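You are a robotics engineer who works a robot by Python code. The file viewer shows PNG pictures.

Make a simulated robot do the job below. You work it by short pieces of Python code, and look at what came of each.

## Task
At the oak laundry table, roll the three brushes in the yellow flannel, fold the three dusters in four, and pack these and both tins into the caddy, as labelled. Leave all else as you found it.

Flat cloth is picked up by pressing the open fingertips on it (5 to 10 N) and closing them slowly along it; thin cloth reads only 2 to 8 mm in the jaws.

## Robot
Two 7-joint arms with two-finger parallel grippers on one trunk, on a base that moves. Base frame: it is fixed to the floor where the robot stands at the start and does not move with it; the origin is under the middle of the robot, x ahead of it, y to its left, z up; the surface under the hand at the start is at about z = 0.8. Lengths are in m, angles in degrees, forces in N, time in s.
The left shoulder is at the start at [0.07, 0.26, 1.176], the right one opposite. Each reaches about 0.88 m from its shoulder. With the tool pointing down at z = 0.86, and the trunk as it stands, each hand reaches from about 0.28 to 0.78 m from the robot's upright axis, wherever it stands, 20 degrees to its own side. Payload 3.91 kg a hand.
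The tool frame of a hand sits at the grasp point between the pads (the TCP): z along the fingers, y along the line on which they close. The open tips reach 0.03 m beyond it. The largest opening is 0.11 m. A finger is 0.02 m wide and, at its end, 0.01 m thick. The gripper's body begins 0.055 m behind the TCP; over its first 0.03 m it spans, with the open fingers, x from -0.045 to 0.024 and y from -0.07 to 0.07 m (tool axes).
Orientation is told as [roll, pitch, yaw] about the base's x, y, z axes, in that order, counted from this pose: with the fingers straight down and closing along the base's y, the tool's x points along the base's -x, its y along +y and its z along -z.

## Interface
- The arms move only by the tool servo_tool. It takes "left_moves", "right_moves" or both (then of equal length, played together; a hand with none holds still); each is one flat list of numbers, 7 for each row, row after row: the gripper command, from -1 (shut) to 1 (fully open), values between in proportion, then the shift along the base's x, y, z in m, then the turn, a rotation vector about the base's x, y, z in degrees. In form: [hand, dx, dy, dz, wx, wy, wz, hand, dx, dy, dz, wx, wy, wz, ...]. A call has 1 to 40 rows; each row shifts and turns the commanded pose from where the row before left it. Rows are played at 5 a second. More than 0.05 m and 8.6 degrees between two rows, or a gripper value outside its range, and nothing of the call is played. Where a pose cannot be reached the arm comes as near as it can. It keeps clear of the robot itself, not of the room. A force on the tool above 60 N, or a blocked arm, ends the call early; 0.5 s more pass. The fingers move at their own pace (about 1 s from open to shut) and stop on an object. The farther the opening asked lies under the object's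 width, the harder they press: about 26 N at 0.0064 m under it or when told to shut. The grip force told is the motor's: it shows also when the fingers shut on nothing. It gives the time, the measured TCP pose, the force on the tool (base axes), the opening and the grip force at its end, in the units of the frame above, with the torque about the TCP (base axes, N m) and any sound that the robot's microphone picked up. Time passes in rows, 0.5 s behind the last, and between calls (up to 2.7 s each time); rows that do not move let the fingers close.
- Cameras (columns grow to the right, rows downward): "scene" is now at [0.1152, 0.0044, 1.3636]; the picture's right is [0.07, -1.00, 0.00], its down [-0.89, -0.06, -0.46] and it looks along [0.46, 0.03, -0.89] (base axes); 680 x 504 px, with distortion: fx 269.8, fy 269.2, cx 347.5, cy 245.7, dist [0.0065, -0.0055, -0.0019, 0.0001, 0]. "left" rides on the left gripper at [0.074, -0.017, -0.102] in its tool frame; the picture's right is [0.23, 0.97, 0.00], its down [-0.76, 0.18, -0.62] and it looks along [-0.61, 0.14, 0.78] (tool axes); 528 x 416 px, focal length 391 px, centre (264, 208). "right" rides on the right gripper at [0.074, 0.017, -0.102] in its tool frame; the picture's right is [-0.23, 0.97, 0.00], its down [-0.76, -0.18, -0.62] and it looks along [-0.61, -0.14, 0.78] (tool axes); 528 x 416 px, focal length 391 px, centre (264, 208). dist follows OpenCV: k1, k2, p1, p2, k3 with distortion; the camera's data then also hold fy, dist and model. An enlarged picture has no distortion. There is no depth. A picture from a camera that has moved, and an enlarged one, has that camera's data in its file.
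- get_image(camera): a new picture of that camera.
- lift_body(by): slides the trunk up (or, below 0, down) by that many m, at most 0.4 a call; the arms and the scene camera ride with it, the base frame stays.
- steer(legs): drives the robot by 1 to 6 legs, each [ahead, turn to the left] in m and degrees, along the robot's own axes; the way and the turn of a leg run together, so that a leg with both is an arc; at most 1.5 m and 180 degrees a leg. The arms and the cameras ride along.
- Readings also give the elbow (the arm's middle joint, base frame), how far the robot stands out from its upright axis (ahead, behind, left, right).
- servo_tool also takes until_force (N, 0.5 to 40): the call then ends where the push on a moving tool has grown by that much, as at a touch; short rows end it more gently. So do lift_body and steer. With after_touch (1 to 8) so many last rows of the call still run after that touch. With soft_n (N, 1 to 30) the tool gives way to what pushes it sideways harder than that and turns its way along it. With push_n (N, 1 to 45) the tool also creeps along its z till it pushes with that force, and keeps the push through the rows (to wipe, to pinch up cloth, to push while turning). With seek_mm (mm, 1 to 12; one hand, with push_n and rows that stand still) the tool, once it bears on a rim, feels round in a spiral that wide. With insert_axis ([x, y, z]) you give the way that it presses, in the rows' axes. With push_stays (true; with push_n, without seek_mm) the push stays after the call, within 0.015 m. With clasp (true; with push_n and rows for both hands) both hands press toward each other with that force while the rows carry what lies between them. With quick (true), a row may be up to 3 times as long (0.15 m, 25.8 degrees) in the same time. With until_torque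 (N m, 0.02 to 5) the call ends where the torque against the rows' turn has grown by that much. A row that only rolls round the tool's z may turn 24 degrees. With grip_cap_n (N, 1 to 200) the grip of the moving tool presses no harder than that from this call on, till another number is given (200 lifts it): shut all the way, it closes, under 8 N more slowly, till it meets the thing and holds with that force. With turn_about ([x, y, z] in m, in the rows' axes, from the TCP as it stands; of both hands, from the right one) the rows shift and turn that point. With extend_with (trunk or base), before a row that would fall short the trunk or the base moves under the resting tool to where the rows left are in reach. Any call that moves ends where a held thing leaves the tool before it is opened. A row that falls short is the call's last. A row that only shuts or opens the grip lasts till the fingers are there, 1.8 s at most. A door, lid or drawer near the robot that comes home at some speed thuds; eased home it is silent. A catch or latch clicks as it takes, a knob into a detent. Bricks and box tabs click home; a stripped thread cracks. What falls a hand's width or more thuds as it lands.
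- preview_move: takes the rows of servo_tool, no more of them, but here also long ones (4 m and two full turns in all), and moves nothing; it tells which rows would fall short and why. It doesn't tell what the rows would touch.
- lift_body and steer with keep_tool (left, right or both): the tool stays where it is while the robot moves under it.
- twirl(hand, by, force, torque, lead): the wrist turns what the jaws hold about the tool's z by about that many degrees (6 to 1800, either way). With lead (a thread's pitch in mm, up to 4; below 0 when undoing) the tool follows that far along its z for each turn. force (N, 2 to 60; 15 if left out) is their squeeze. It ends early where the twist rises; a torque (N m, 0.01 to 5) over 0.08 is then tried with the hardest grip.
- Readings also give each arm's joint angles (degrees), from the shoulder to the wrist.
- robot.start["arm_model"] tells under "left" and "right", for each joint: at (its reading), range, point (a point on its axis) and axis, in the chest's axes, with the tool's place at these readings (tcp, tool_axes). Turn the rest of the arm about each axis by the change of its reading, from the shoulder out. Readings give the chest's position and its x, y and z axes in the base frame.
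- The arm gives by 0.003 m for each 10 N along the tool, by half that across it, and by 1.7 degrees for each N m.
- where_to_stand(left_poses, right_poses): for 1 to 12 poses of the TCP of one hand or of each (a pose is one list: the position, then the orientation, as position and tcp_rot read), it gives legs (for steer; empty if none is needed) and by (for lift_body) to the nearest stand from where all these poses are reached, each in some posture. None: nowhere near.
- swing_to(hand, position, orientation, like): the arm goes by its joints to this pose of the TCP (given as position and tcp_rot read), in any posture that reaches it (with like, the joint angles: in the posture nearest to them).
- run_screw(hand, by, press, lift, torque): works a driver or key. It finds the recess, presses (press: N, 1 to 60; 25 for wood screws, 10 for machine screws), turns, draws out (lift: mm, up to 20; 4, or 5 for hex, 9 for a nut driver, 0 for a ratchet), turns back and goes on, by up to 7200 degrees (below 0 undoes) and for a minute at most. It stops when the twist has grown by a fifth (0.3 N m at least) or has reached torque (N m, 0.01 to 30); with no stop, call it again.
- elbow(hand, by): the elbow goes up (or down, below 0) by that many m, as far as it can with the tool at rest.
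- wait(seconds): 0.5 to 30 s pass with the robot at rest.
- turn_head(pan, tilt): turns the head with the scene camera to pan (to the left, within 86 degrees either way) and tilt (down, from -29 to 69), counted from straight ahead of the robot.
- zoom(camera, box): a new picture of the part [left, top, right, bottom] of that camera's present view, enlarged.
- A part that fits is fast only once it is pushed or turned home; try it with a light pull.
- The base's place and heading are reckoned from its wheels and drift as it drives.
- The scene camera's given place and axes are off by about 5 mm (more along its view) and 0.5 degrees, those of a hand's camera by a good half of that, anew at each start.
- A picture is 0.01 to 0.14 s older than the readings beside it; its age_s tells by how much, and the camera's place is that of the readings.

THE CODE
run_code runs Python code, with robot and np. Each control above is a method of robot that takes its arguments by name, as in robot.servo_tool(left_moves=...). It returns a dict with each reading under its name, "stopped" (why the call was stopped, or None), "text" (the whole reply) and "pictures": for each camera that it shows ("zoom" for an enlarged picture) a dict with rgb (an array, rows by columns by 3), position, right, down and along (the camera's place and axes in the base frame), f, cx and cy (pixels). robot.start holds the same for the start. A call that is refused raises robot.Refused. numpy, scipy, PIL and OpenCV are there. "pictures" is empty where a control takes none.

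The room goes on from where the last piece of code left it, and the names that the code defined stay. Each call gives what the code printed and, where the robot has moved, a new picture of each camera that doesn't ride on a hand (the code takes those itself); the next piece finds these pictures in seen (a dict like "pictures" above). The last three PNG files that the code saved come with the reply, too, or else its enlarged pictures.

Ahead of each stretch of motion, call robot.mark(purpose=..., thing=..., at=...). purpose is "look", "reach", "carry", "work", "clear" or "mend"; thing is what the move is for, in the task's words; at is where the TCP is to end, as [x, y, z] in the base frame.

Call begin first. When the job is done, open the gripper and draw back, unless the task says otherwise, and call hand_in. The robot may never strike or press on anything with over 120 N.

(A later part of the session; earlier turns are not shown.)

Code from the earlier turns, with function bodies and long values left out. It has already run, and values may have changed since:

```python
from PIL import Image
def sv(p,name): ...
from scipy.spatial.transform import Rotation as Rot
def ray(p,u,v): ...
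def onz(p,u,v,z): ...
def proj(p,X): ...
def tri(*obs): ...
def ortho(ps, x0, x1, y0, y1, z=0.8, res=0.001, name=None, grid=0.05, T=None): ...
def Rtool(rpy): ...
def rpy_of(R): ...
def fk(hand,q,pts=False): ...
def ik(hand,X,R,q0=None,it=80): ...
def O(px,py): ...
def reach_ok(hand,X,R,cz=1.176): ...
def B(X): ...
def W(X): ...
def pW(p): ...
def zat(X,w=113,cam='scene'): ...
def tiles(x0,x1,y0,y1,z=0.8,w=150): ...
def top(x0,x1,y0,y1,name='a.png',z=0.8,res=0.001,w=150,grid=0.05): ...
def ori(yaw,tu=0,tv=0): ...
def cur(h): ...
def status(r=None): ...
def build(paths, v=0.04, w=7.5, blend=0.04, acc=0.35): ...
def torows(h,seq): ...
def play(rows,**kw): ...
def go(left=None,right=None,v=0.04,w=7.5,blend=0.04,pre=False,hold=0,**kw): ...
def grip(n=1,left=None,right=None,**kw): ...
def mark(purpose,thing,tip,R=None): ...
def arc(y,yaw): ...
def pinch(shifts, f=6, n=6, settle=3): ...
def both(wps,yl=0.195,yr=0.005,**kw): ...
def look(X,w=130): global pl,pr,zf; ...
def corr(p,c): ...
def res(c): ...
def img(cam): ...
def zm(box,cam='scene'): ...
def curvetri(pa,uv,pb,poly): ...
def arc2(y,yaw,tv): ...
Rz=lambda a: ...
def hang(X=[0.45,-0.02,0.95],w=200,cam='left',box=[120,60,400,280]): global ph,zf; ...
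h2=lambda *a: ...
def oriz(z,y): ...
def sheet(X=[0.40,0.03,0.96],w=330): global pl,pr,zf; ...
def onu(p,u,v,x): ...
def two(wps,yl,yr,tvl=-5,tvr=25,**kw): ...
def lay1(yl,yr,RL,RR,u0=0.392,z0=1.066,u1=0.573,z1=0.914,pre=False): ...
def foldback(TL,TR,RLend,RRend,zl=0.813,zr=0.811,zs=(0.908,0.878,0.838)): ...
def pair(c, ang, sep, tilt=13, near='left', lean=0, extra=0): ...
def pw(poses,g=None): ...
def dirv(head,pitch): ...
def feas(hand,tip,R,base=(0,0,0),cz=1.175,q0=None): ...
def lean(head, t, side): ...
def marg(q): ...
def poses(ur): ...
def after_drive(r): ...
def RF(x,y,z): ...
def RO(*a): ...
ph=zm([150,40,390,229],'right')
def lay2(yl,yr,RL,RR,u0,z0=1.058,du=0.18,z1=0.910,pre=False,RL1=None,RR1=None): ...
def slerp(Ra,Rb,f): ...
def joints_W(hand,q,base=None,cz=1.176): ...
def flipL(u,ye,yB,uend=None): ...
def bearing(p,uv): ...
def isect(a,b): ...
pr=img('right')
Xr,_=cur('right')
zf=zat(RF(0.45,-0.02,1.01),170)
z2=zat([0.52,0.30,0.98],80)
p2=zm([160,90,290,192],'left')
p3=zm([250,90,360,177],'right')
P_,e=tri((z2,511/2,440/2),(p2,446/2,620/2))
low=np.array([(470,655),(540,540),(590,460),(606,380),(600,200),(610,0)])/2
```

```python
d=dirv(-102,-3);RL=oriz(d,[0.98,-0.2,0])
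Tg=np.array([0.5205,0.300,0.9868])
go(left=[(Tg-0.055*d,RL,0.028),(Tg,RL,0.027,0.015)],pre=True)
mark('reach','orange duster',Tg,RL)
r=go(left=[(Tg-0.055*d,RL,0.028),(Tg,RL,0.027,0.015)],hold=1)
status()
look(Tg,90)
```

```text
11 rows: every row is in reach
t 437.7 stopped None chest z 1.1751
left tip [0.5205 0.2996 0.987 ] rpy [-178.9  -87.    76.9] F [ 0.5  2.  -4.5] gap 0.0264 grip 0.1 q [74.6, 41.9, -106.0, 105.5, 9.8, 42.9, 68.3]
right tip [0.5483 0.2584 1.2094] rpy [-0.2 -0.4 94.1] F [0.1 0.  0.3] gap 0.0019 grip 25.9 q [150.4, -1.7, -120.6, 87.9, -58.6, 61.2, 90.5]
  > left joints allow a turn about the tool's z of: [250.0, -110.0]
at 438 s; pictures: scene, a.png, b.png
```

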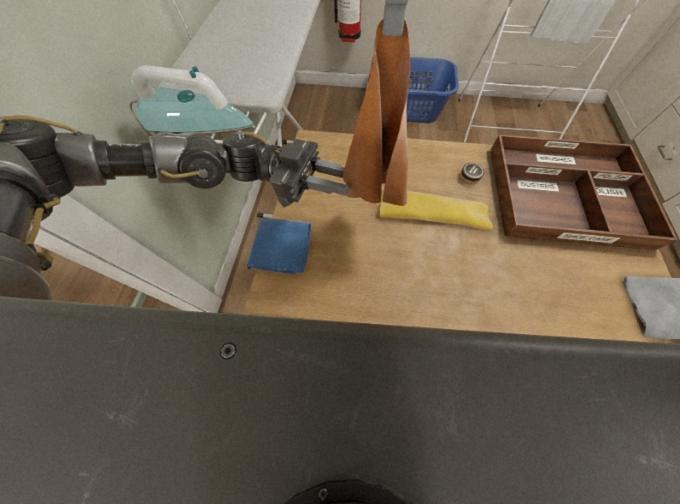

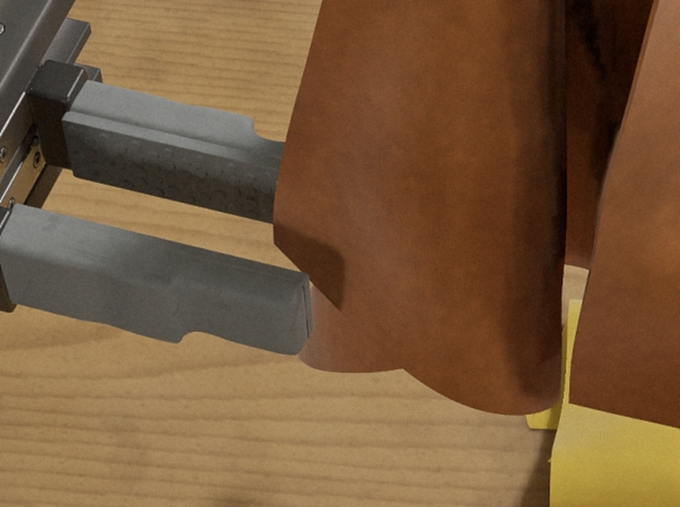

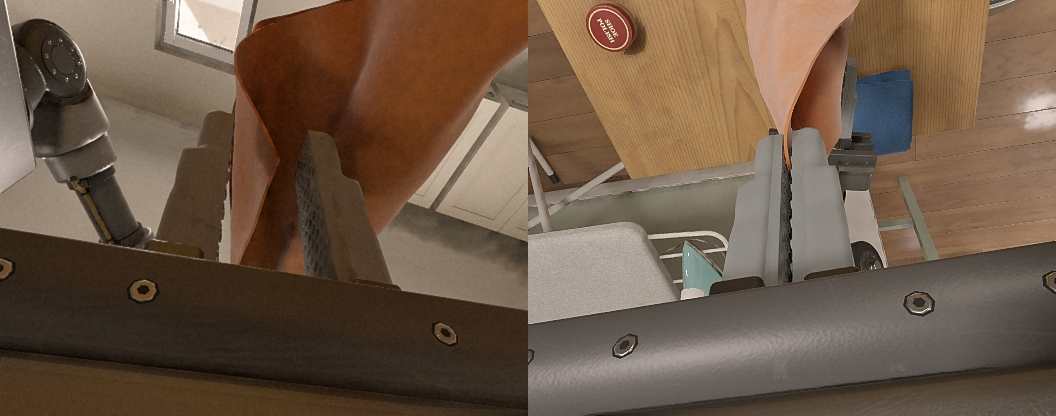

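```python
r=grip(2,left=0)
print(r['left_finger_gap'],r['left_grasp_force'])
RL=ori(-90,0,-15);RR=ori(90,0,42)
L=[([0.54,0.42,1.07],ori(-95,0,-55),0),([0.553,0.512,1.082],RL,0)]
Rr=[([0.55,0.265,1.18],ori(92,0,18),0),([0.553,0.282,1.082],RR,0)]
if 0.001<r['left_finger_gap']<0.004:
    go(left=L,right=Rr,v=0.03,pre=True)
    mark('work','orange duster',L[-1][0],RL)
    r=go(left=L,right=Rr,v=0.03,hold=2)
status()
```

```text
0.0017 26.0
12 rows: every row is in reach
t 442.4 stopped None chest z 1.176
left tip [0.5529 0.5115 1.0821] rpy [ -0.1 -14.9 -90.4] F [-0.5  0.6 -1.5] gap 0.0017 grip 25.7 q [135.2, 39.3, -121.1, 111.3, -61.3, 37.4, 70.9]
right tip [0.5533 0.2815 1.0825] rpy [  0.2 -41.5  89.9] F [0.  0.  0.6] gap 0.0019 grip 26.0 q [120.6, 28.9, -108.1, 118.2, -31.6, 15.2, 106.6]
  > left joints allow a turn about the tool's z of: [250.0, -100.0]
  > right joints allow a turn about the tool's z of: [70.0, -280.0]
at 443 s; pictures: scene
```

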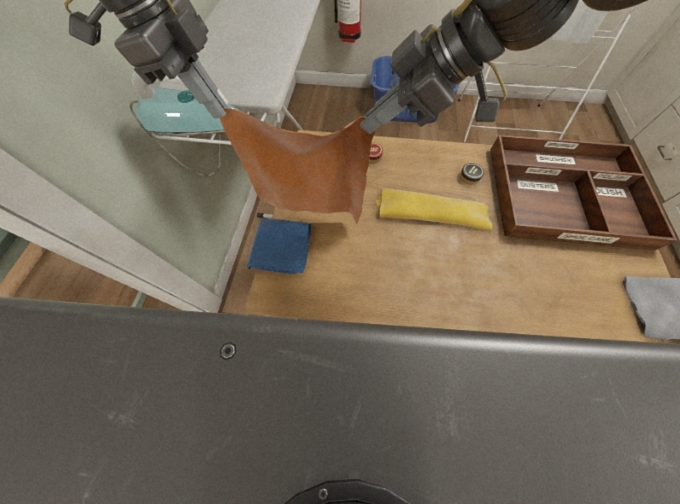

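```python
sheet([0.553,0.39,0.96],280)
```

```text
at 444 s; pictures: a.png, b.png
```

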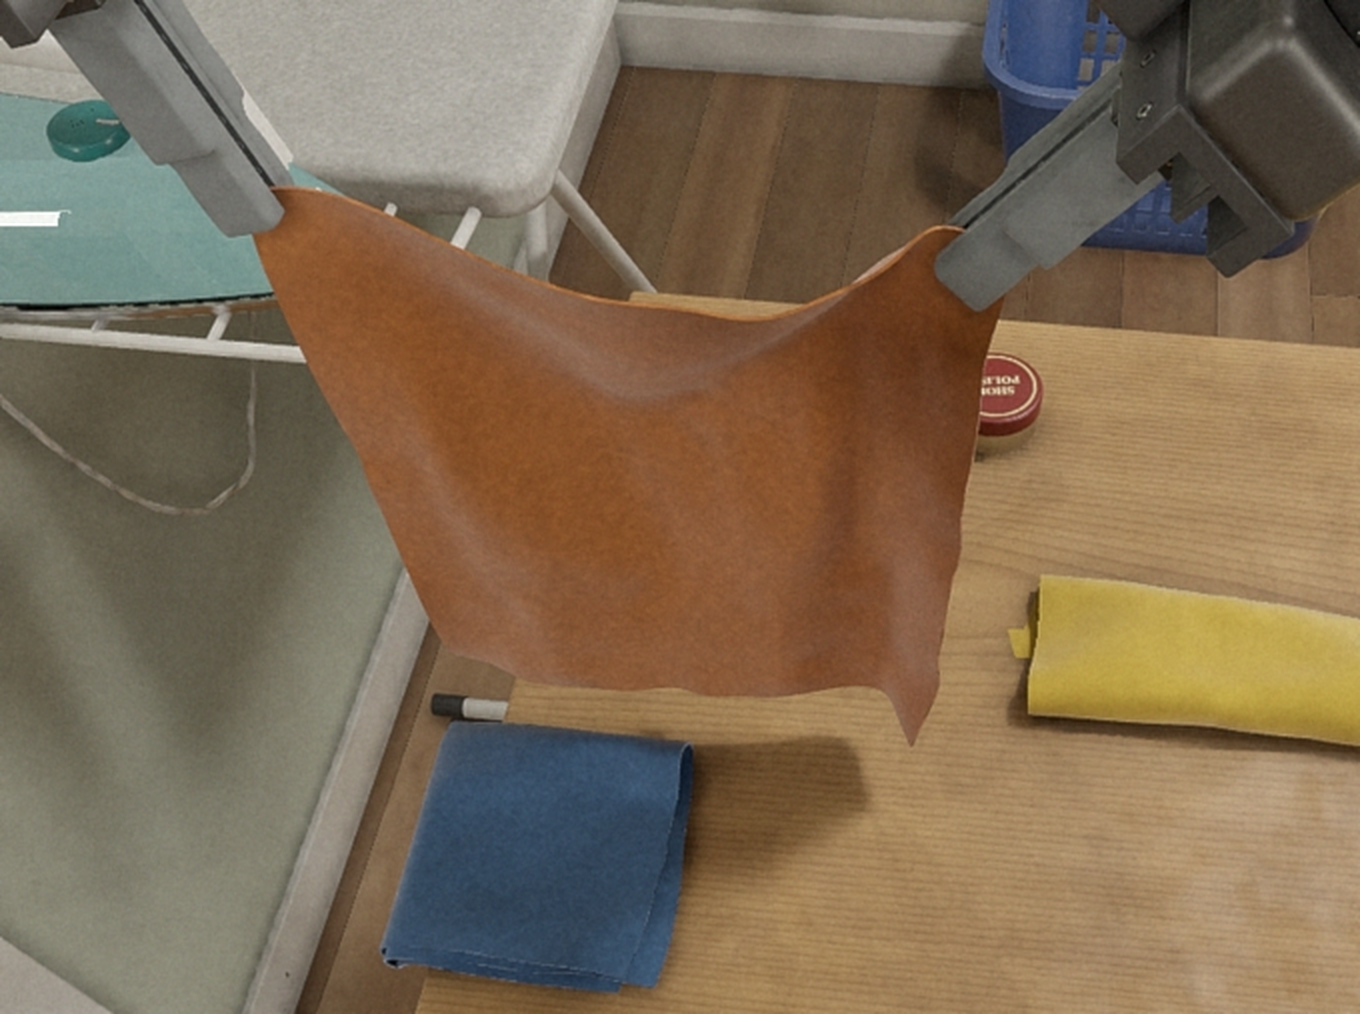

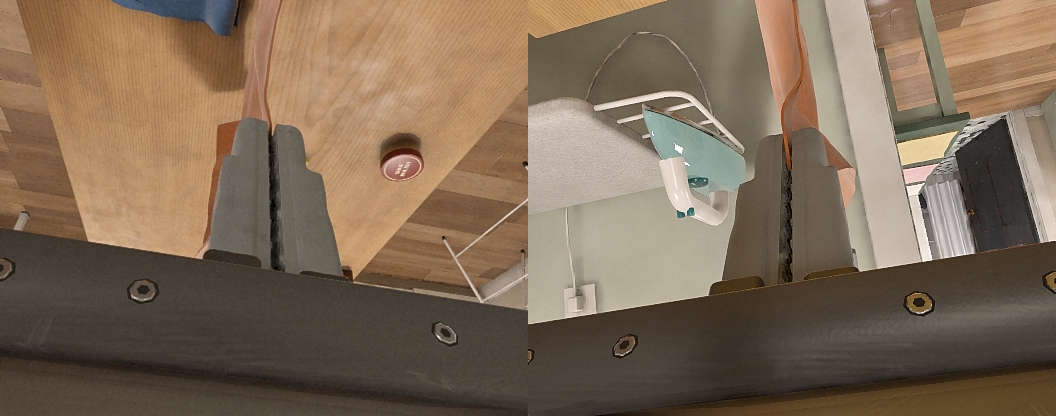

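```python
for uv in[(445,648),(520,678),(700,693),(870,686),(938,680),(960,540),(370,480),(256,238),(283,187),(1000,305),(955,228),(750,320)]:print(uv,onu(zf,uv[0]/2,uv[1]/2,0.553))
print('edge',onz(zf,512/2,690/2,0.8),onz(zf,632/2,295/2,0.8))
RL1=ori(-90,8,-15);RR1=ori(90,5,42)
lay2(0.519,0.280,RL,RR,0.555,z0=1.06,pre=True,RL1=RL1,RR1=RR1)
```

```text
(445, 648) [0.553  0.5234 0.8409]
(520, 678) [0.553  0.4905 0.8216]
(700, 693) [0.553  0.3982 0.8259]
(870, 686) [0.553  0.3135 0.8478]
(938, 680) [0.553  0.2816 0.8586]
(960, 540) [0.553  0.2764 0.956 ]
(370, 480) [0.553  0.5197 0.9565]
(256, 238) [0.553  0.5184 1.0698]
(283, 187) [0.553  0.5004 1.0901]
(1000, 305) [0.553  0.2694 1.0691]
(955, 228) [0.553  0.2852 1.0956]
(750, 320) [0.553  0.3523 1.0543]
edge [0.5592 0.5019 0.8   ] [0.857 0.505 0.8  ]
17 rows: every row is in reach
at 444 s; pictures: scene
```

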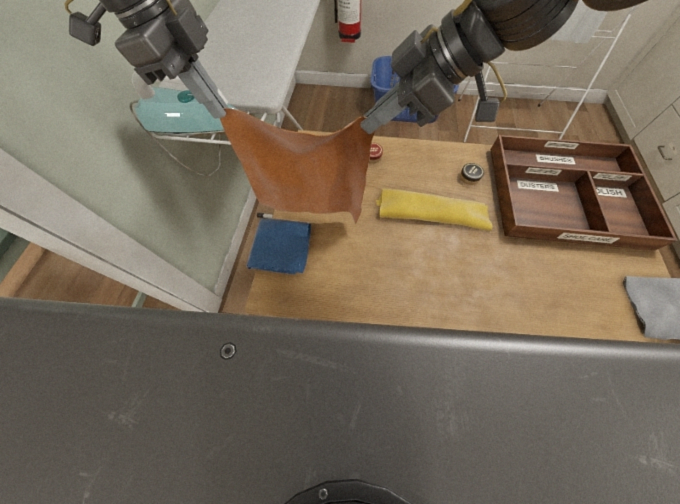

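```python
mark('work','orange duster',[0.735,0.517,0.91],RL1)
r=lay2(0.517,0.280,RL,RR,0.555,z0=1.06,RL1=RL1,RR1=RR1)
status()
```

```text
t 447.9 stopped None chest z 1.1761
left tip [0.7349 0.5171 0.9103] rpy [  8.1 -15.2 -90.5] F [-0.4  0.6 -1.3] gap 0.0017 grip 25.8 q [107.1, 26.1, -125.3, 75.0, -48.7, 25.8, 52.6]
right tip [0.7352 0.2804 0.9098] rpy [ -6.2 -42.2  92.4] F [ 0.2 -0.   0.6] gap 0.0019 grip 25.1 q [98.6, 18.9, -119.6, 79.5, -21.1, 21.5, 78.7]
  > left joints allow a turn about the tool's z of: [230.0, -140.0]
  > right joints allow a turn about the tool's z of: [130.0, -260.0]
at 448 s; pictures: scene
```

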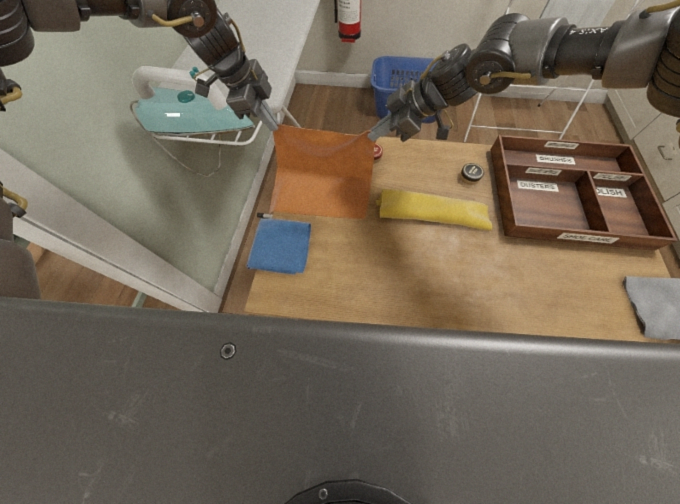

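```python
zf=zat([0.63,0.40,0.82],170);Image.fromarray(zf['rgb']).resize((1360,1014),Image.LANCZOS).save('a.png')
ortho(zf,0.50,0.78,0.22,0.60,z=0.802,res=0.0005,name='b.png',grid=0.02)
```

```text
at 448 s; pictures: a.png, b.png
```

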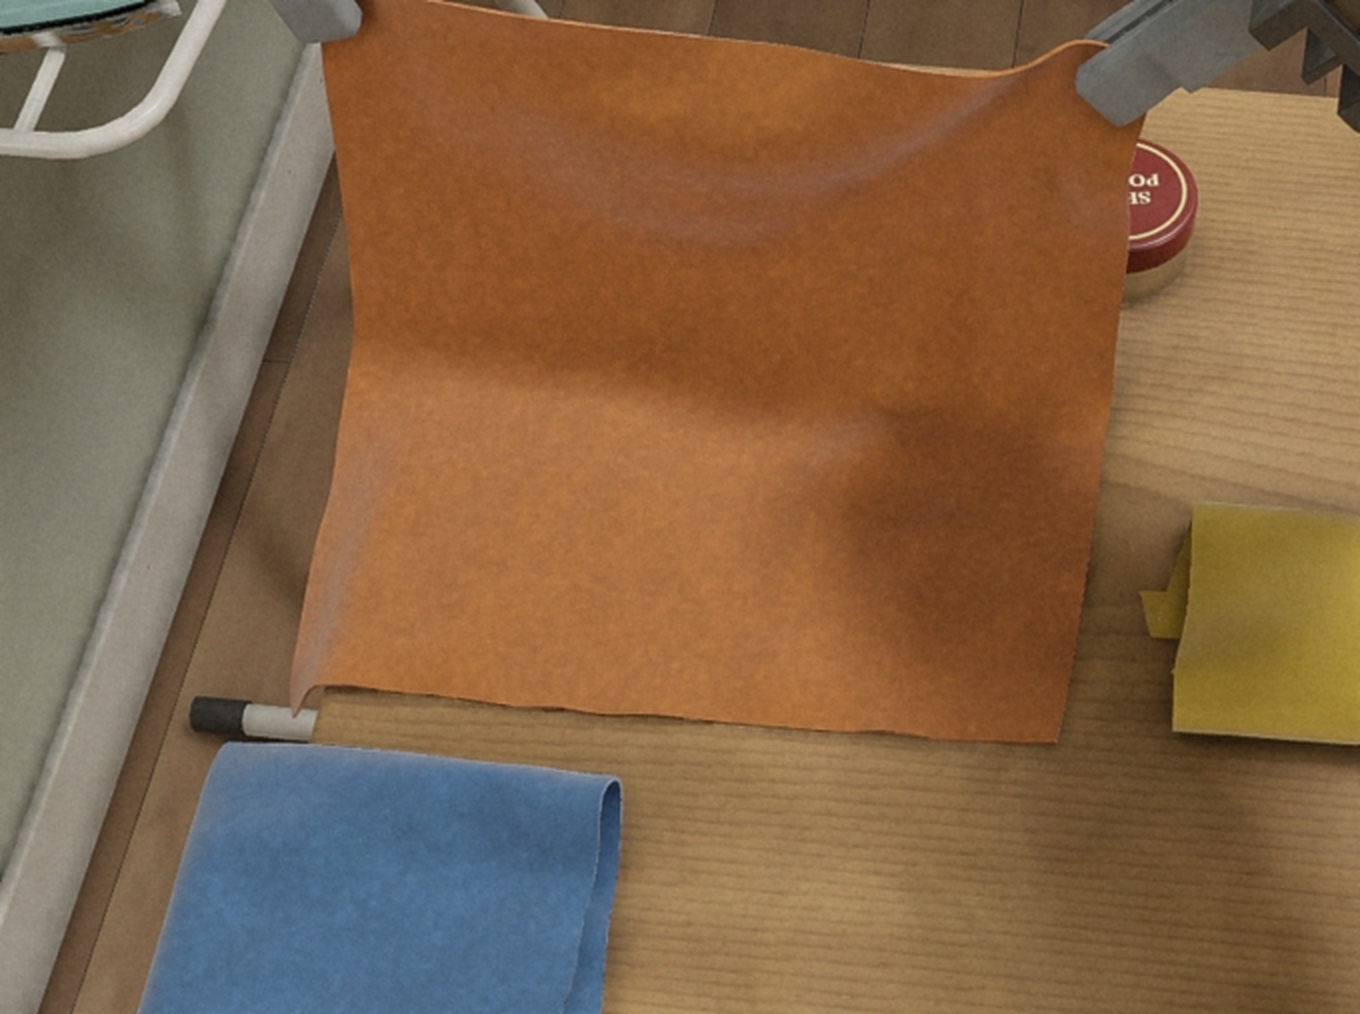

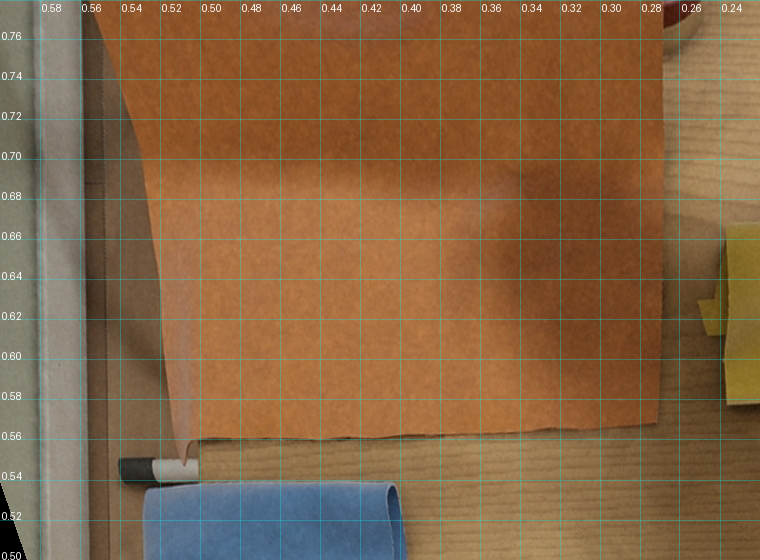

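```python
def skew(tv,k=20):return Rot.from_rotvec([tv,0,0],degrees=True).as_matrix()@ori(180,k,0)
RLe=lean(-15,23,-90);RRe=lean(42,30,90)
Lw,Rw=foldback((0.575,0.520),(0.584,0.284),RLe,RRe,zl=0.811,zr=0.813,zs=(0.904,0.875,0.838))
RsL=skew(-82)
L2=[([0.574,0.523,0.811],RLe,0.018,0.002),([0.571,0.550,0.811],RLe,0.018,0.008),([0.58,0.575,0.815],slerp(RLe,RsL,0.3),0.03),([0.61,0.555,0.795],RsL,0.05)]
R2=[([0.5815,0.2815,0.813],RRe,0.018,0.002),([0.562,0.265,0.814],RRe,0.018,0.008),([0.55,0.245,0.87],lean(30,22,90),0.02),([0.53,0.08,0.97],ori(95,0,15),0.03)]
go(left=Lw+L2,right=Rw+R2,v=0.018,blend=0.02,pre=True)
def campos(hand,tip,R):return np.array(tip)+R@np.array([0.074,-0.017 if hand=='left' else 0.017,-0.132])
for tip,R in[(L2[2][0],L2[2][1]),(L2[-1][0],RsL),([0.628,0.507,0.795],RsL),([0.628,0.598,0.908],skew(-31))]:
    print('cam',campos('left',tip,R),'body',[(np.array(tip)+R@np.array([0.024,y,-0.085])).round(3) for y in(-0.07,0.07)])
```

```text
34 rows: every row is in reach
cam [0.5383 0.6966 0.8966] body [array([0.501, 0.653, 0.831]), array([0.596, 0.606, 0.922])]
cam [0.6344 0.7053 0.799 ] body [array([0.603, 0.652, 0.738]), array([0.603, 0.632, 0.877])]
cam [0.6524 0.6573 0.799 ] body [array([0.621, 0.604, 0.738]), array([0.621, 0.584, 0.877])]
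cam [0.6524 0.6895 1.0273] body [array([0.621, 0.703, 0.947]), array([0.621, 0.583, 1.02 ])]
at 448 s; pictures: scene
```

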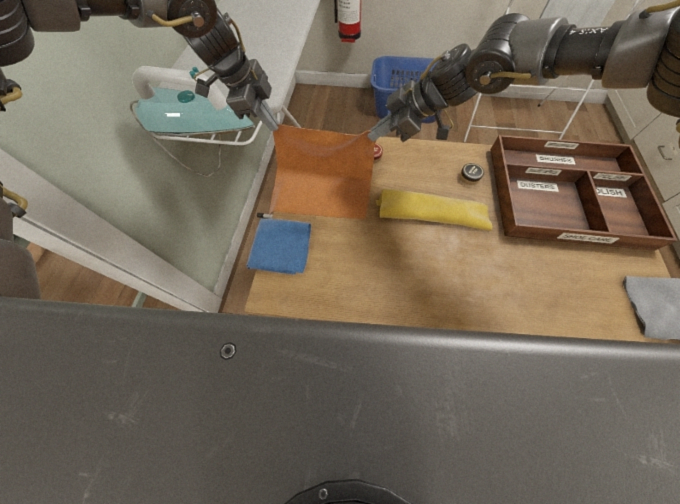

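```python
mark('work','orange duster',[0.575,0.520,0.811],RLe)
r=go(left=Lw,right=Rw,v=0.018,blend=0.03,hold=1)
status()
zf=zat([0.61,0.40,0.82],170);Image.fromarray(zf['rgb']).resize((1360,1014),Image.LANCZOS).save('a.png')
pl=img('left');pr=img('right');Image.fromarray(np.hstack([pl['rgb'],pr['rgb']])).save('b.png')
```

```text
t 451.5 stopped None chest z 1.1757
left tip [0.5748 0.5204 0.8102] rpy [  23.1    0.2 -105.1] F [-0.   0.1 -0.4] gap 0.0017 grip 26.1 q [97.4, 40.5, -123.4, 122.4, -49.2, -29.5, 54.2]
right tip [0.5837 0.2844 0.8135] rpy [-29.8  -0.2 132. ] F [0.9 0.2 1.7] gap 0.0019 grip 26.2 q [99.6, 4.6, -126.7, 113.7, -39.6, -31.5, 62.0]
  > left joints allow a turn about the tool's z of: [230.0, -120.0]
  > right joints allow a turn about the tool's z of: [120.0, -240.0]
at 452 s; pictures: scene, a.png, b.png
```

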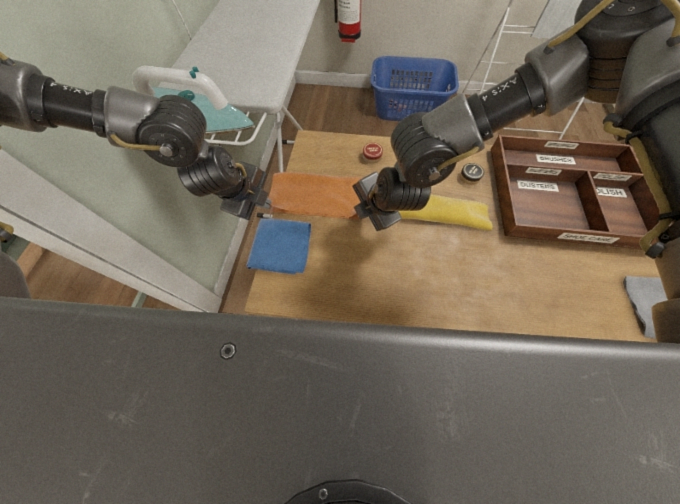

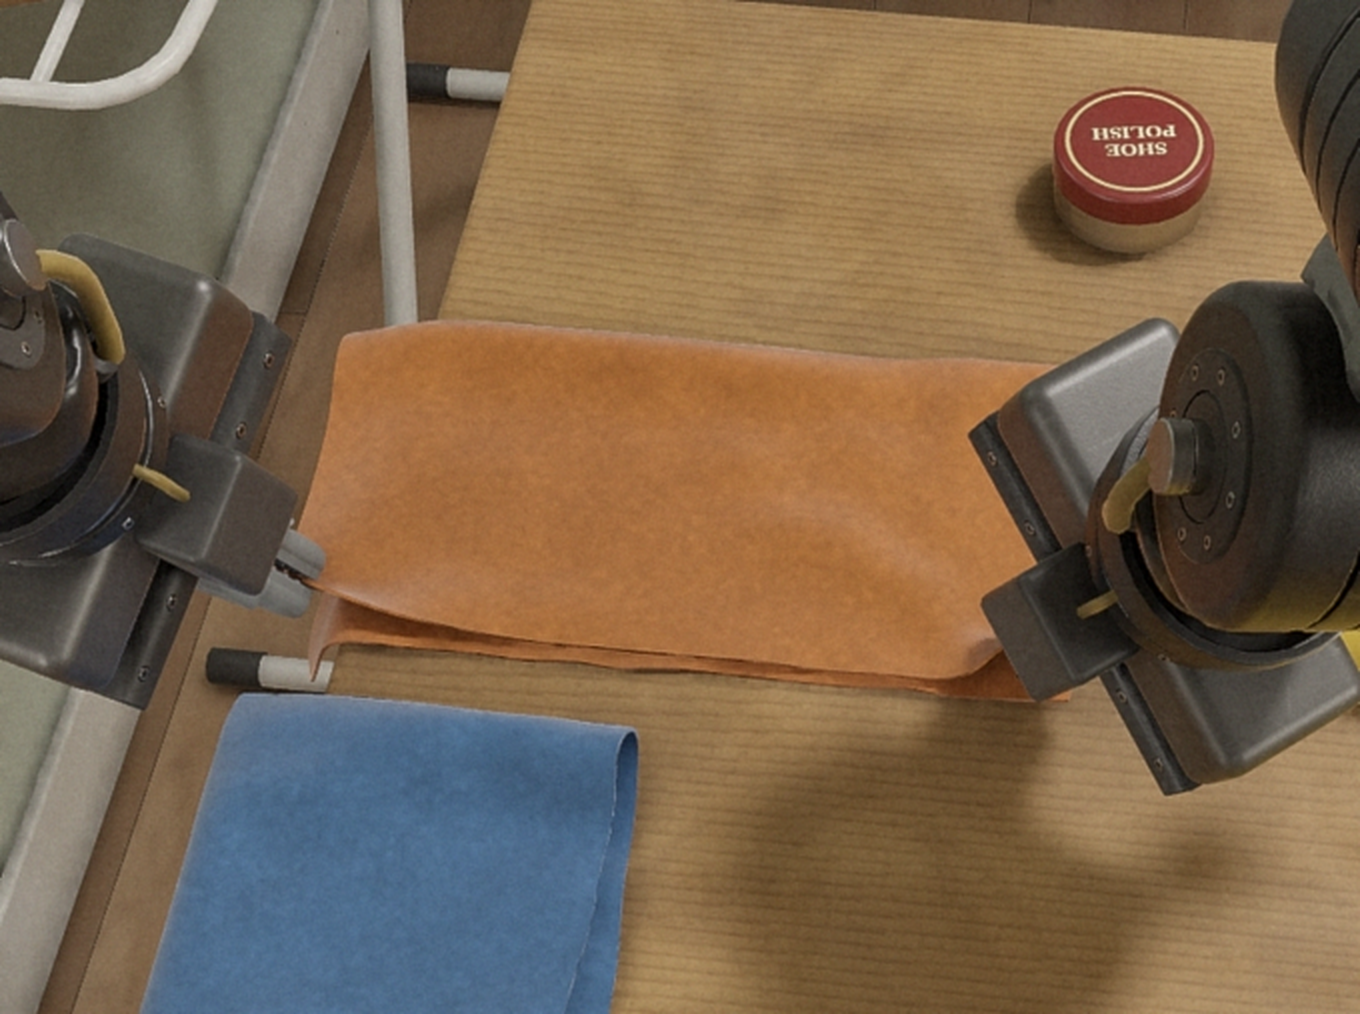

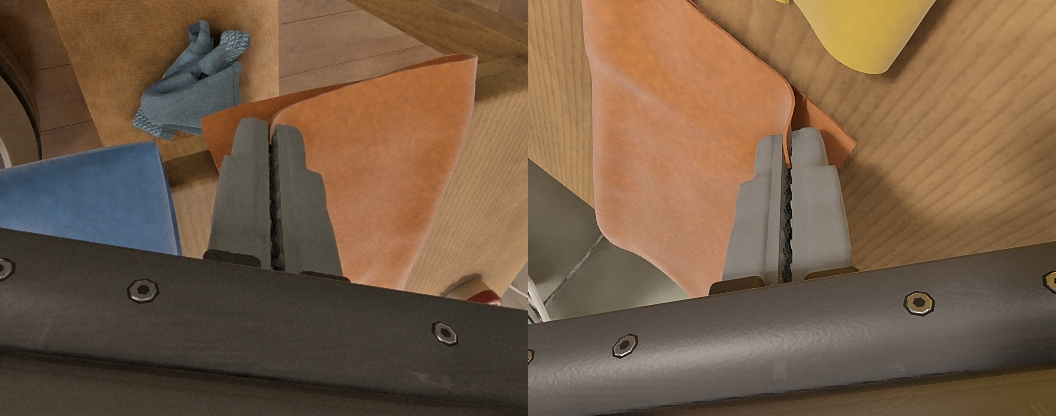

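```python
mark('reach','orange duster',L2[-1][0],RsL)
r=go(left=L2,right=R2,blend=0.015,hold=1)
status()
```

```text
t 455.8 stopped None chest z 1.1756
left tip [0.6097 0.5542 0.7951] rpy [  82.4    2.8 -160.3] F [-0.3  1.6 -4.3] gap 0.0486 grip 0.1 q [57.0, 54.1, -110.6, 73.6, 30.6, 51.0, -22.5]
right tip [0.5301 0.0796 0.9699] rpy [ -1.5 -14.9  95.2] F [-0.1 -0.   0.5] gap 0.0296 grip 0.1 q [124.8, 39.4, -123.0, 129.7, -50.7, 13.8, 88.4]
  > left joints allow a turn about the tool's z of: [170.0, -260.0]
  > right joints allow a turn about the tool's z of: [80.0, -260.0]
at 456 s; pictures: scene
```

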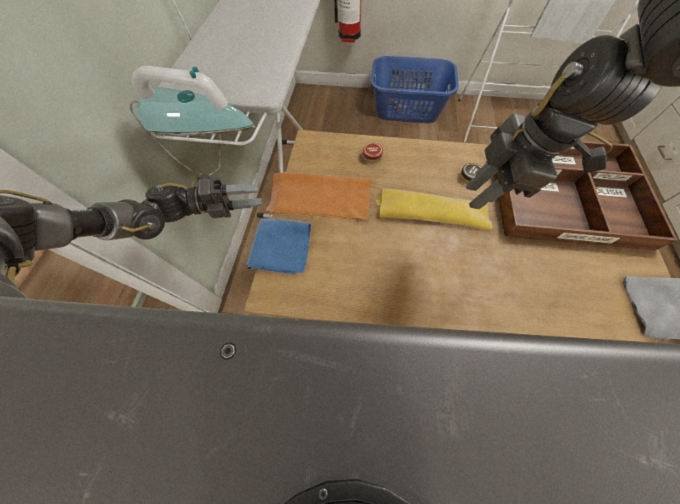

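```python
zf=zat([0.62,0.42,0.80],150);Image.fromarray(zf['rgb']).resize((1360,1014),Image.LANCZOS).save('a.png')
ortho(zf,0.52,0.74,0.23,0.59,z=0.803,res=0.0005,name='b.png',grid=0.02)
pl=img('left');Image.fromarray(pl['rgb']).resize((1056,832),Image.LANCZOS).save('c.png')
```

```text
at 456 s; pictures: a.png, b.png, c.png
```

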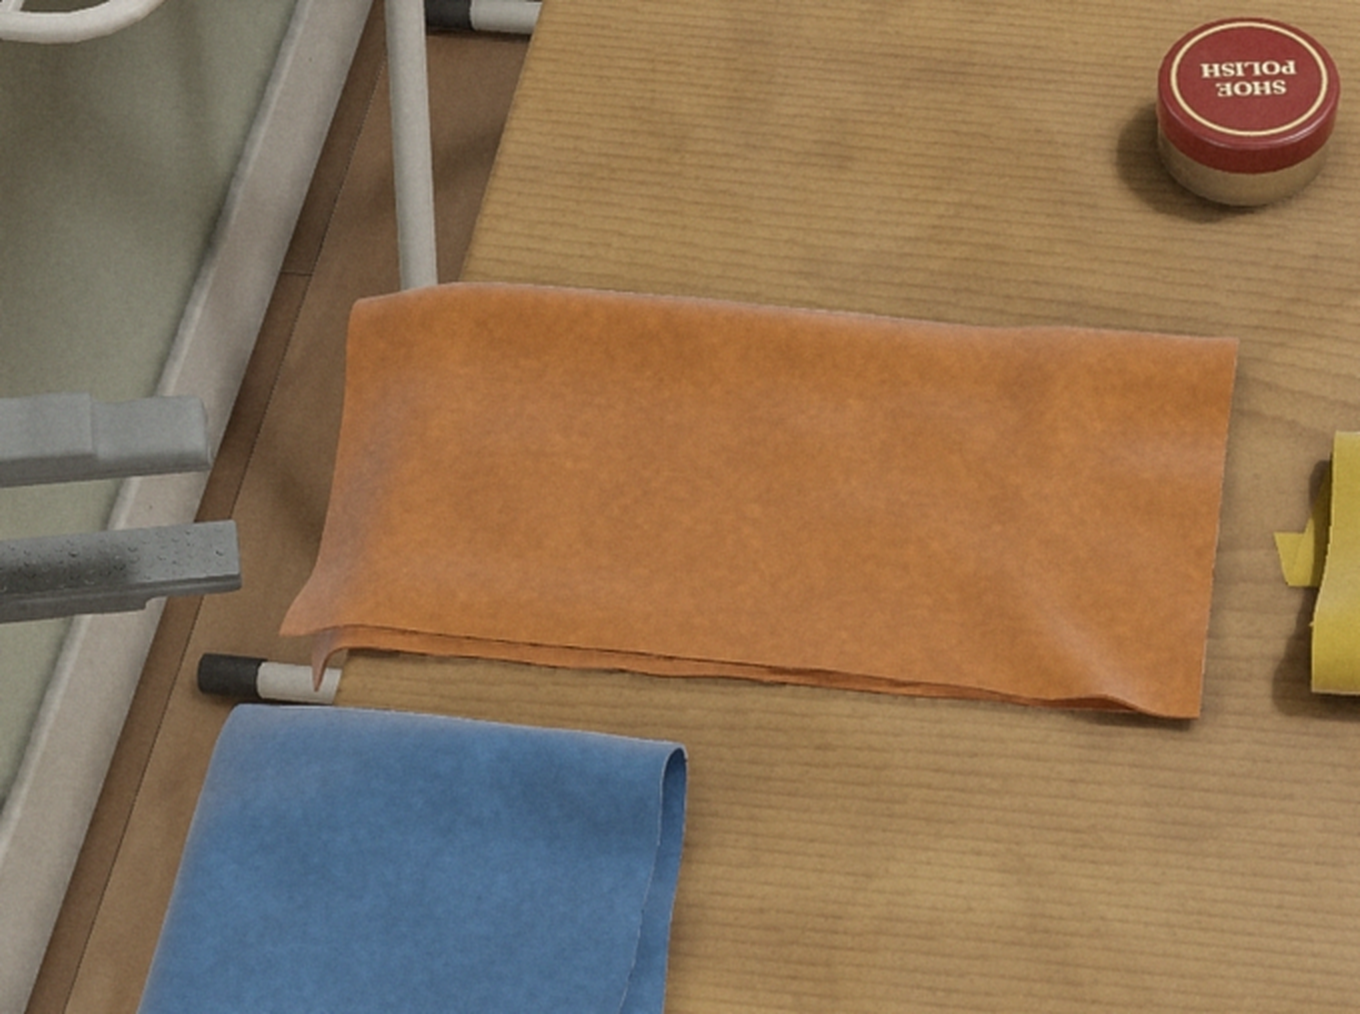

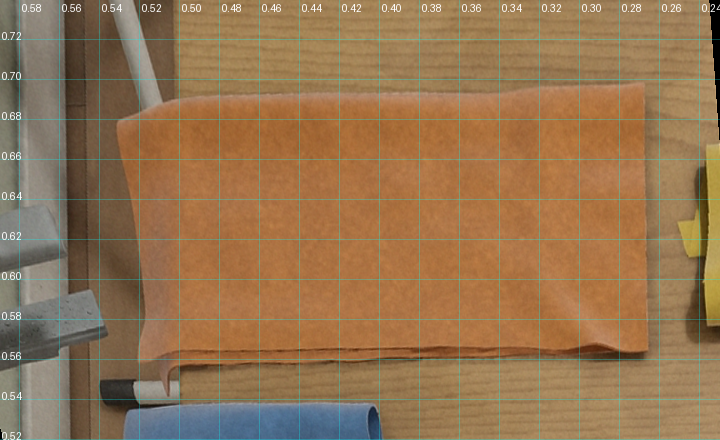

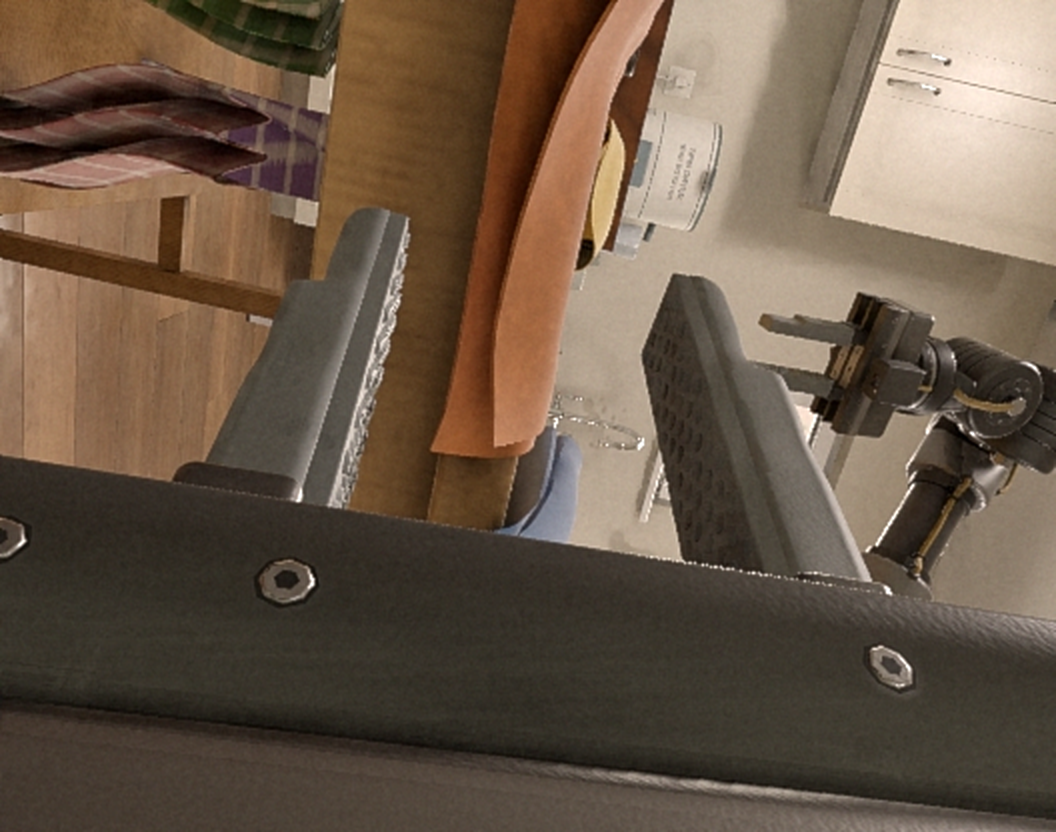

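```python
topE=np.array([(612,0),(570,70),(535,165),(505,270),(494,350),(494,445)])/2
lowE=np.array([(515,0),(497,100),(475,230),(458,360),(447,410),(432,451)])/2
print('top corner',tri((zf,279/2,633/2),(pl,494/2,445/2)),'low corner',tri((zf,316/2,691/2),(pl,432/2,451/2)))
for uv in[(346,380),(340,440),(333,490),(322,540)]:print(uv,curvetri(zf,np.array(uv)/2,pl,topE))
for q in lowE:
    o,d=ray(pl,*q);print('low',[(o+d*(y-o[1])/d[1]).round(3) for y in(0.512,0.52,0.528)])
print('edge',onz(zf,462/2,275/2,0.8),onz(zf,340/2,675/2,0.8))
```

```text
top corner (array([0.5672, 0.5253, 0.7934]), [0.0017, 0.0017]) low corner (array([0.5587, 0.5164, 0.778 ]), [0.0015, 0.0015])
(346, 380) (array([0.6561, 0.5303, 0.7941]), np.float64(0.0002))
(340, 440) (array([0.6368, 0.5279, 0.7904]), np.float64(0.0001))
(333, 490) (array([0.6197, 0.5258, 0.7888]), np.float64(0.0001))
(322, 540) (array([0.6015, 0.5242, 0.7887]), np.float64(0.0002))
low [array([0.667, 0.512, 0.777]), array([0.666, 0.52 , 0.778]), array([0.664, 0.528, 0.779])]
low [array([0.646, 0.512, 0.778]), array([0.645, 0.52 , 0.779]), array([0.645, 0.528, 0.779])]
low [array([0.616, 0.512, 0.778]), array([0.617, 0.52 , 0.779]), array([0.618, 0.528, 0.78 ])]
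low [array([0.584, 0.512, 0.78 ]), array([0.586, 0.52 , 0.781]), array([0.588, 0.528, 0.782])]
low [array([0.57 , 0.512, 0.78 ]), array([0.573, 0.52 , 0.781]), array([0.576, 0.528, 0.782])]
low [array([0.558, 0.512, 0.778]), array([0.562, 0.52 , 0.779]), array([0.565, 0.528, 0.78 ])]
edge [0.6957 0.5033 0.8   ] [0.5496 0.5019 0.8   ]
at 456 s; pictures: none, as the robot has not moved
```

```python
d=RsL[:,2];Tg=np.array([0.627,0.507,0.790])
mark('reach','orange duster',Tg,RsL)
r=go(left=[(Tg-0.035*d-[0,0,0.004],RsL,0.053),(Tg,RsL,0.053,0.015)],blend=0.015)
pl0=img('left')
r=go(left=[([0.626,0.5105,0.803],RsL,0.0,0.0022)],hold=2)
status()
zf=zat([0.625,0.51,0.80],80);sv(zf,'a.png')
pl=img('left');Image.fromarray(np.hstack([pl0['rgb'],pl['rgb']])).save('b.png')
```

```text
t 459.6 stopped None chest z 1.1759
left tip [0.6254 0.5099 0.8028] rpy [  82.4    2.7 -160. ] F [-0.   1.6 -4.1] gap 0.0027 grip 25.9 q [60.7, 50.8, -114.3, 77.4, 30.6, 44.0, -22.4]
right tip [0.5301 0.0798 0.9697] rpy [ -1.5 -14.8  95.3] F [-0.2  0.   0.7] gap 0.0296 grip 0.1 q [125.4, 38.9, -124.1, 129.7, -49.7, 13.7, 88.4]
  > left joints allow a turn about the tool's z of: [170.0, -260.0]
at 460 s; pictures: scene, a.png, b.png
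```

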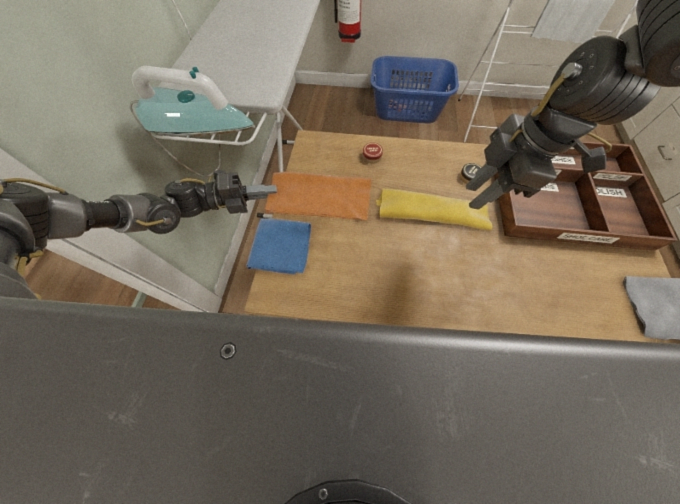

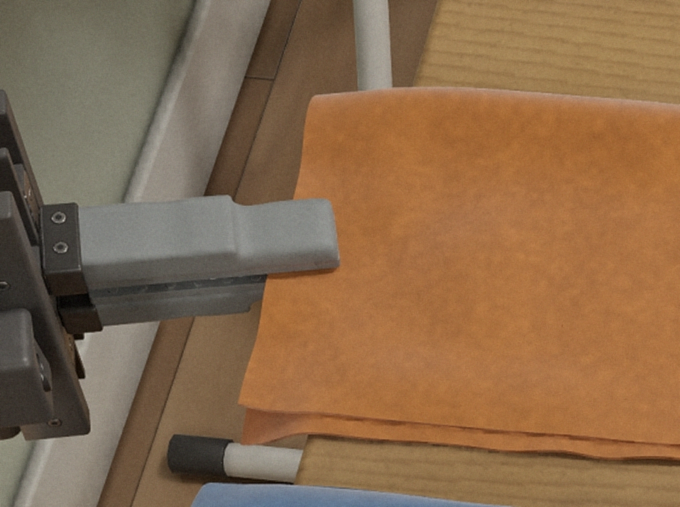

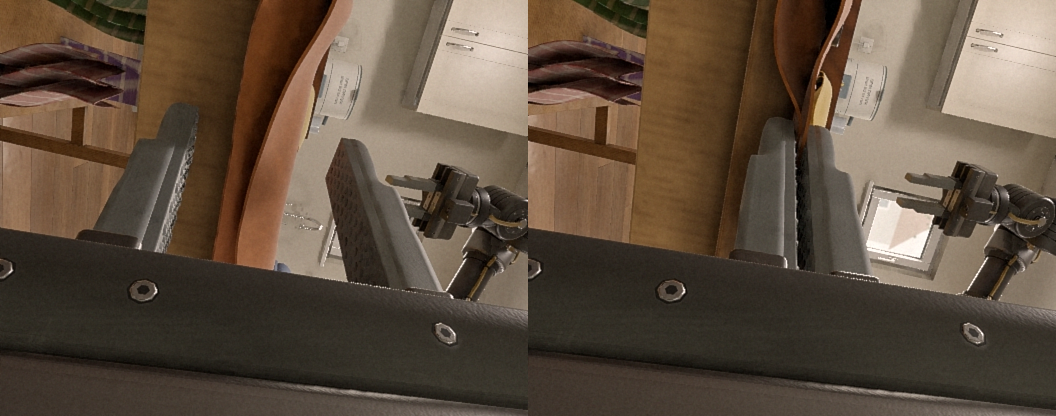

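```python
Pd=[([0.626,0.526,0.85],skew(-60),0),([0.626,0.594,0.908],skew(-31),0)]
def flipS(u,y0,yB,uend=None,tve=33):
    uend=u if uend is None else uend;y1=yB+0.019
    return [([u+(uend-u)*f,y0+(y1-y0)*g,z],skew(tv),0) for f,g,z,tv in((0.3,0.32,0.918,-6),(0.6,0.66,0.892,14),(0.9,0.91,0.85,tve-6),(1,1,0.819,tve))]
go(left=Pd+flipS(0.626,0.594,0.402),v=0.018,blend=0.025,pre=True)
mark('work','orange duster',Pd[-1][0],Pd[-1][1])
r=go(left=Pd,v=0.018,blend=0.025,hold=1)
status()
zf=zat([0.625,0.48,0.84],150);Image.fromarray(zf['rgb']).resize((1360,1014),Image.LANCZOS).save('a.png')
ortho(zf,0.52,0.74,0.34,0.60,z=0.803,res=0.0005,name='b.png',grid=0.02)
```

```text
23 rows: every row is in reach
t 462.1 stopped None chest z 1.176
left tip [0.6267 0.5948 0.9086] rpy [  32.9   16.9 -169.2] F [-1.   0.8 -2.5] gap 0.0027 grip 26.4 q [106.9, 60.9, -122.0, 106.3, -35.5, 11.6, -39.8]
right tip [0.5301 0.0799 0.9696] rpy [ -1.5 -14.8  95.3] F [0.1 0.1 0.6] gap 0.0296 grip 0.0 q [125.4, 38.9, -124.1, 129.7, -49.7, 13.7, 88.4]
  > left joints allow a turn about the tool's z of: [130.0, -210.0]
at 462 s; pictures: scene, a.png, b.png
```

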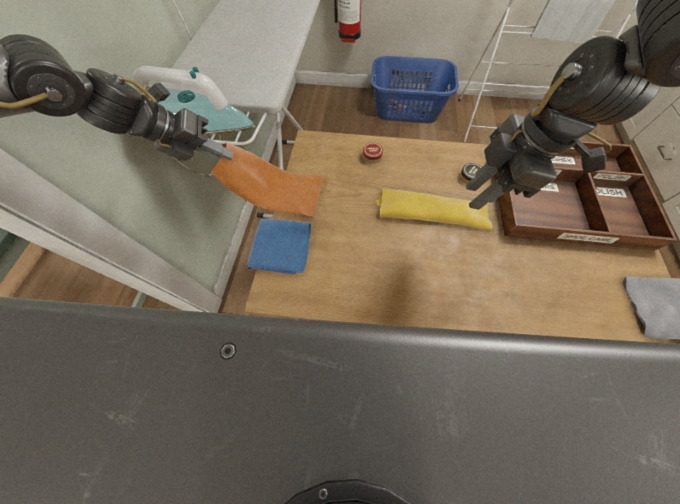

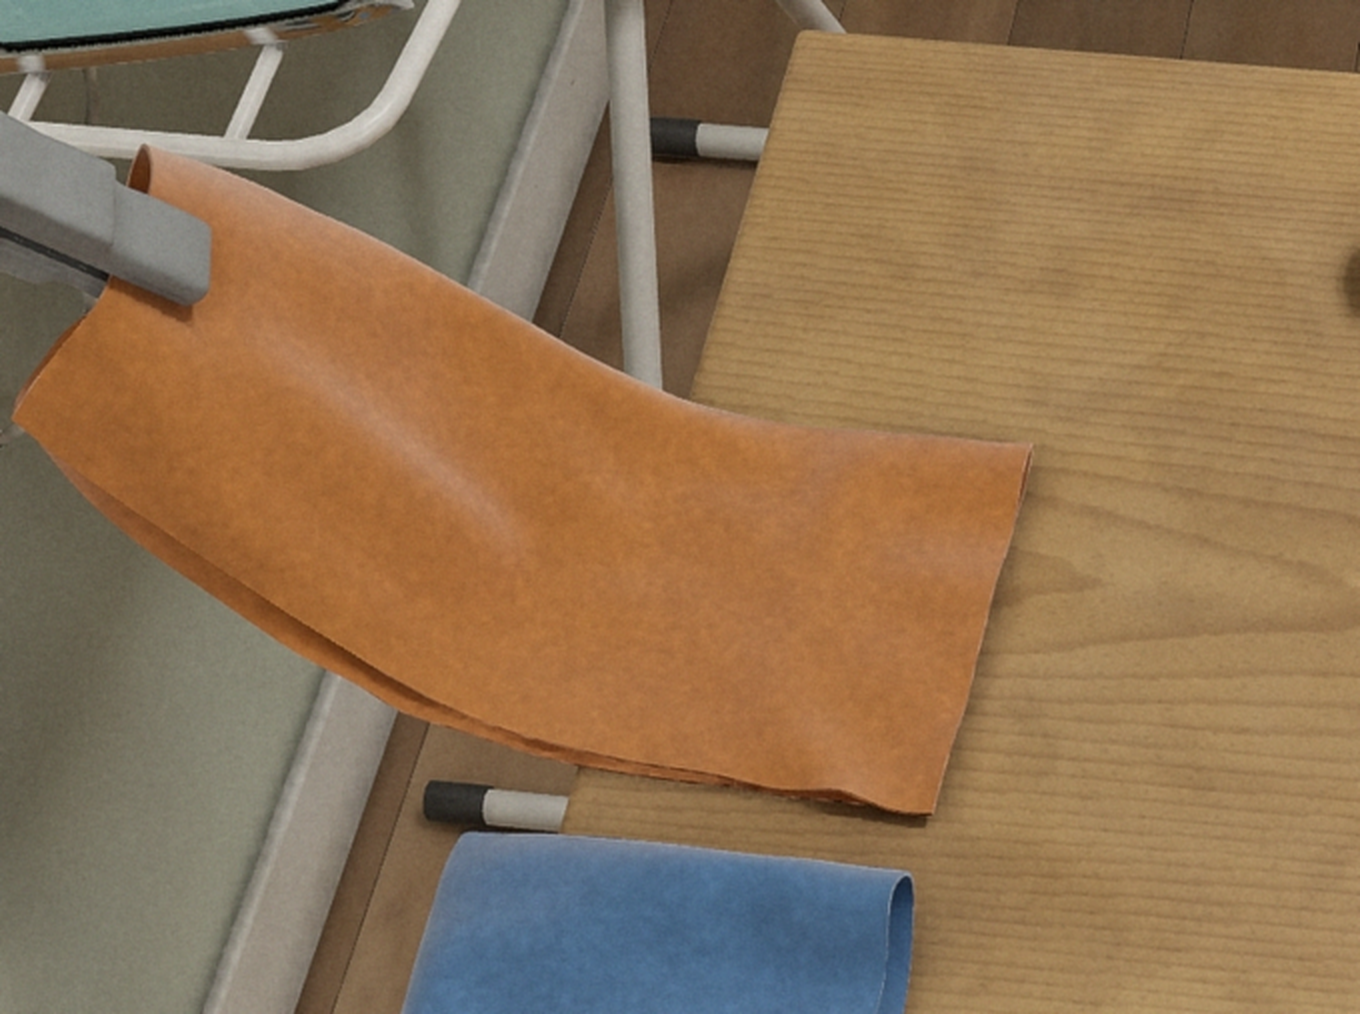

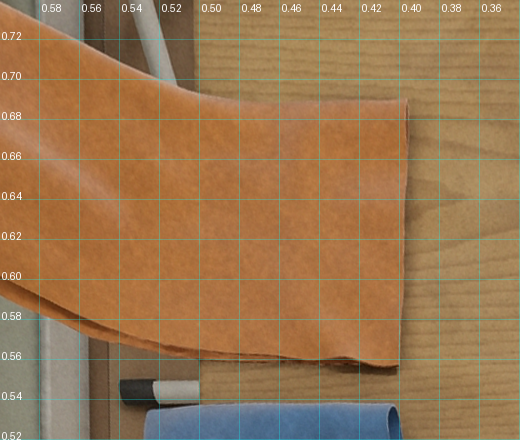

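```python
Pf=flipS(0.626,0.594,0.3995,uend=0.621)
mark('work','orange duster',Pf[-1][0],Pf[-1][1])
r=go(left=Pf,v=0.018,blend=0.025,hold=1)
status()
zf=zat([0.62,0.46,0.81],115);Image.fromarray(zf['rgb']).resize((1360,1014),Image.LANCZOS).save('a.png')
pl=img('left');Image.fromarray(pl['rgb']).resize((1056,832),Image.LANCZOS).save('c.png')
```

```text
t 465.7 stopped None chest z 1.1763
left tip [0.6209 0.4177 0.8193] rpy [-35.   16.7 168.6] F [ 2.2 -0.5  1.8] gap 0.0027 grip 25.3 q [99.2, -12.4, -132.7, 93.3, -80.3, -8.5, 5.5]
right tip [0.5302 0.0795 0.9694] rpy [ -1.6 -14.9  95.3] F [-0.  -0.2  0.7] gap 0.0296 grip 0.1 q [125.4, 39.0, -124.2, 129.7, -49.7, 13.6, 88.3]
  > left joints allow a turn about the tool's z of: [180.0, -160.0]
at 466 s; pictures: scene, a.png, c.png
```

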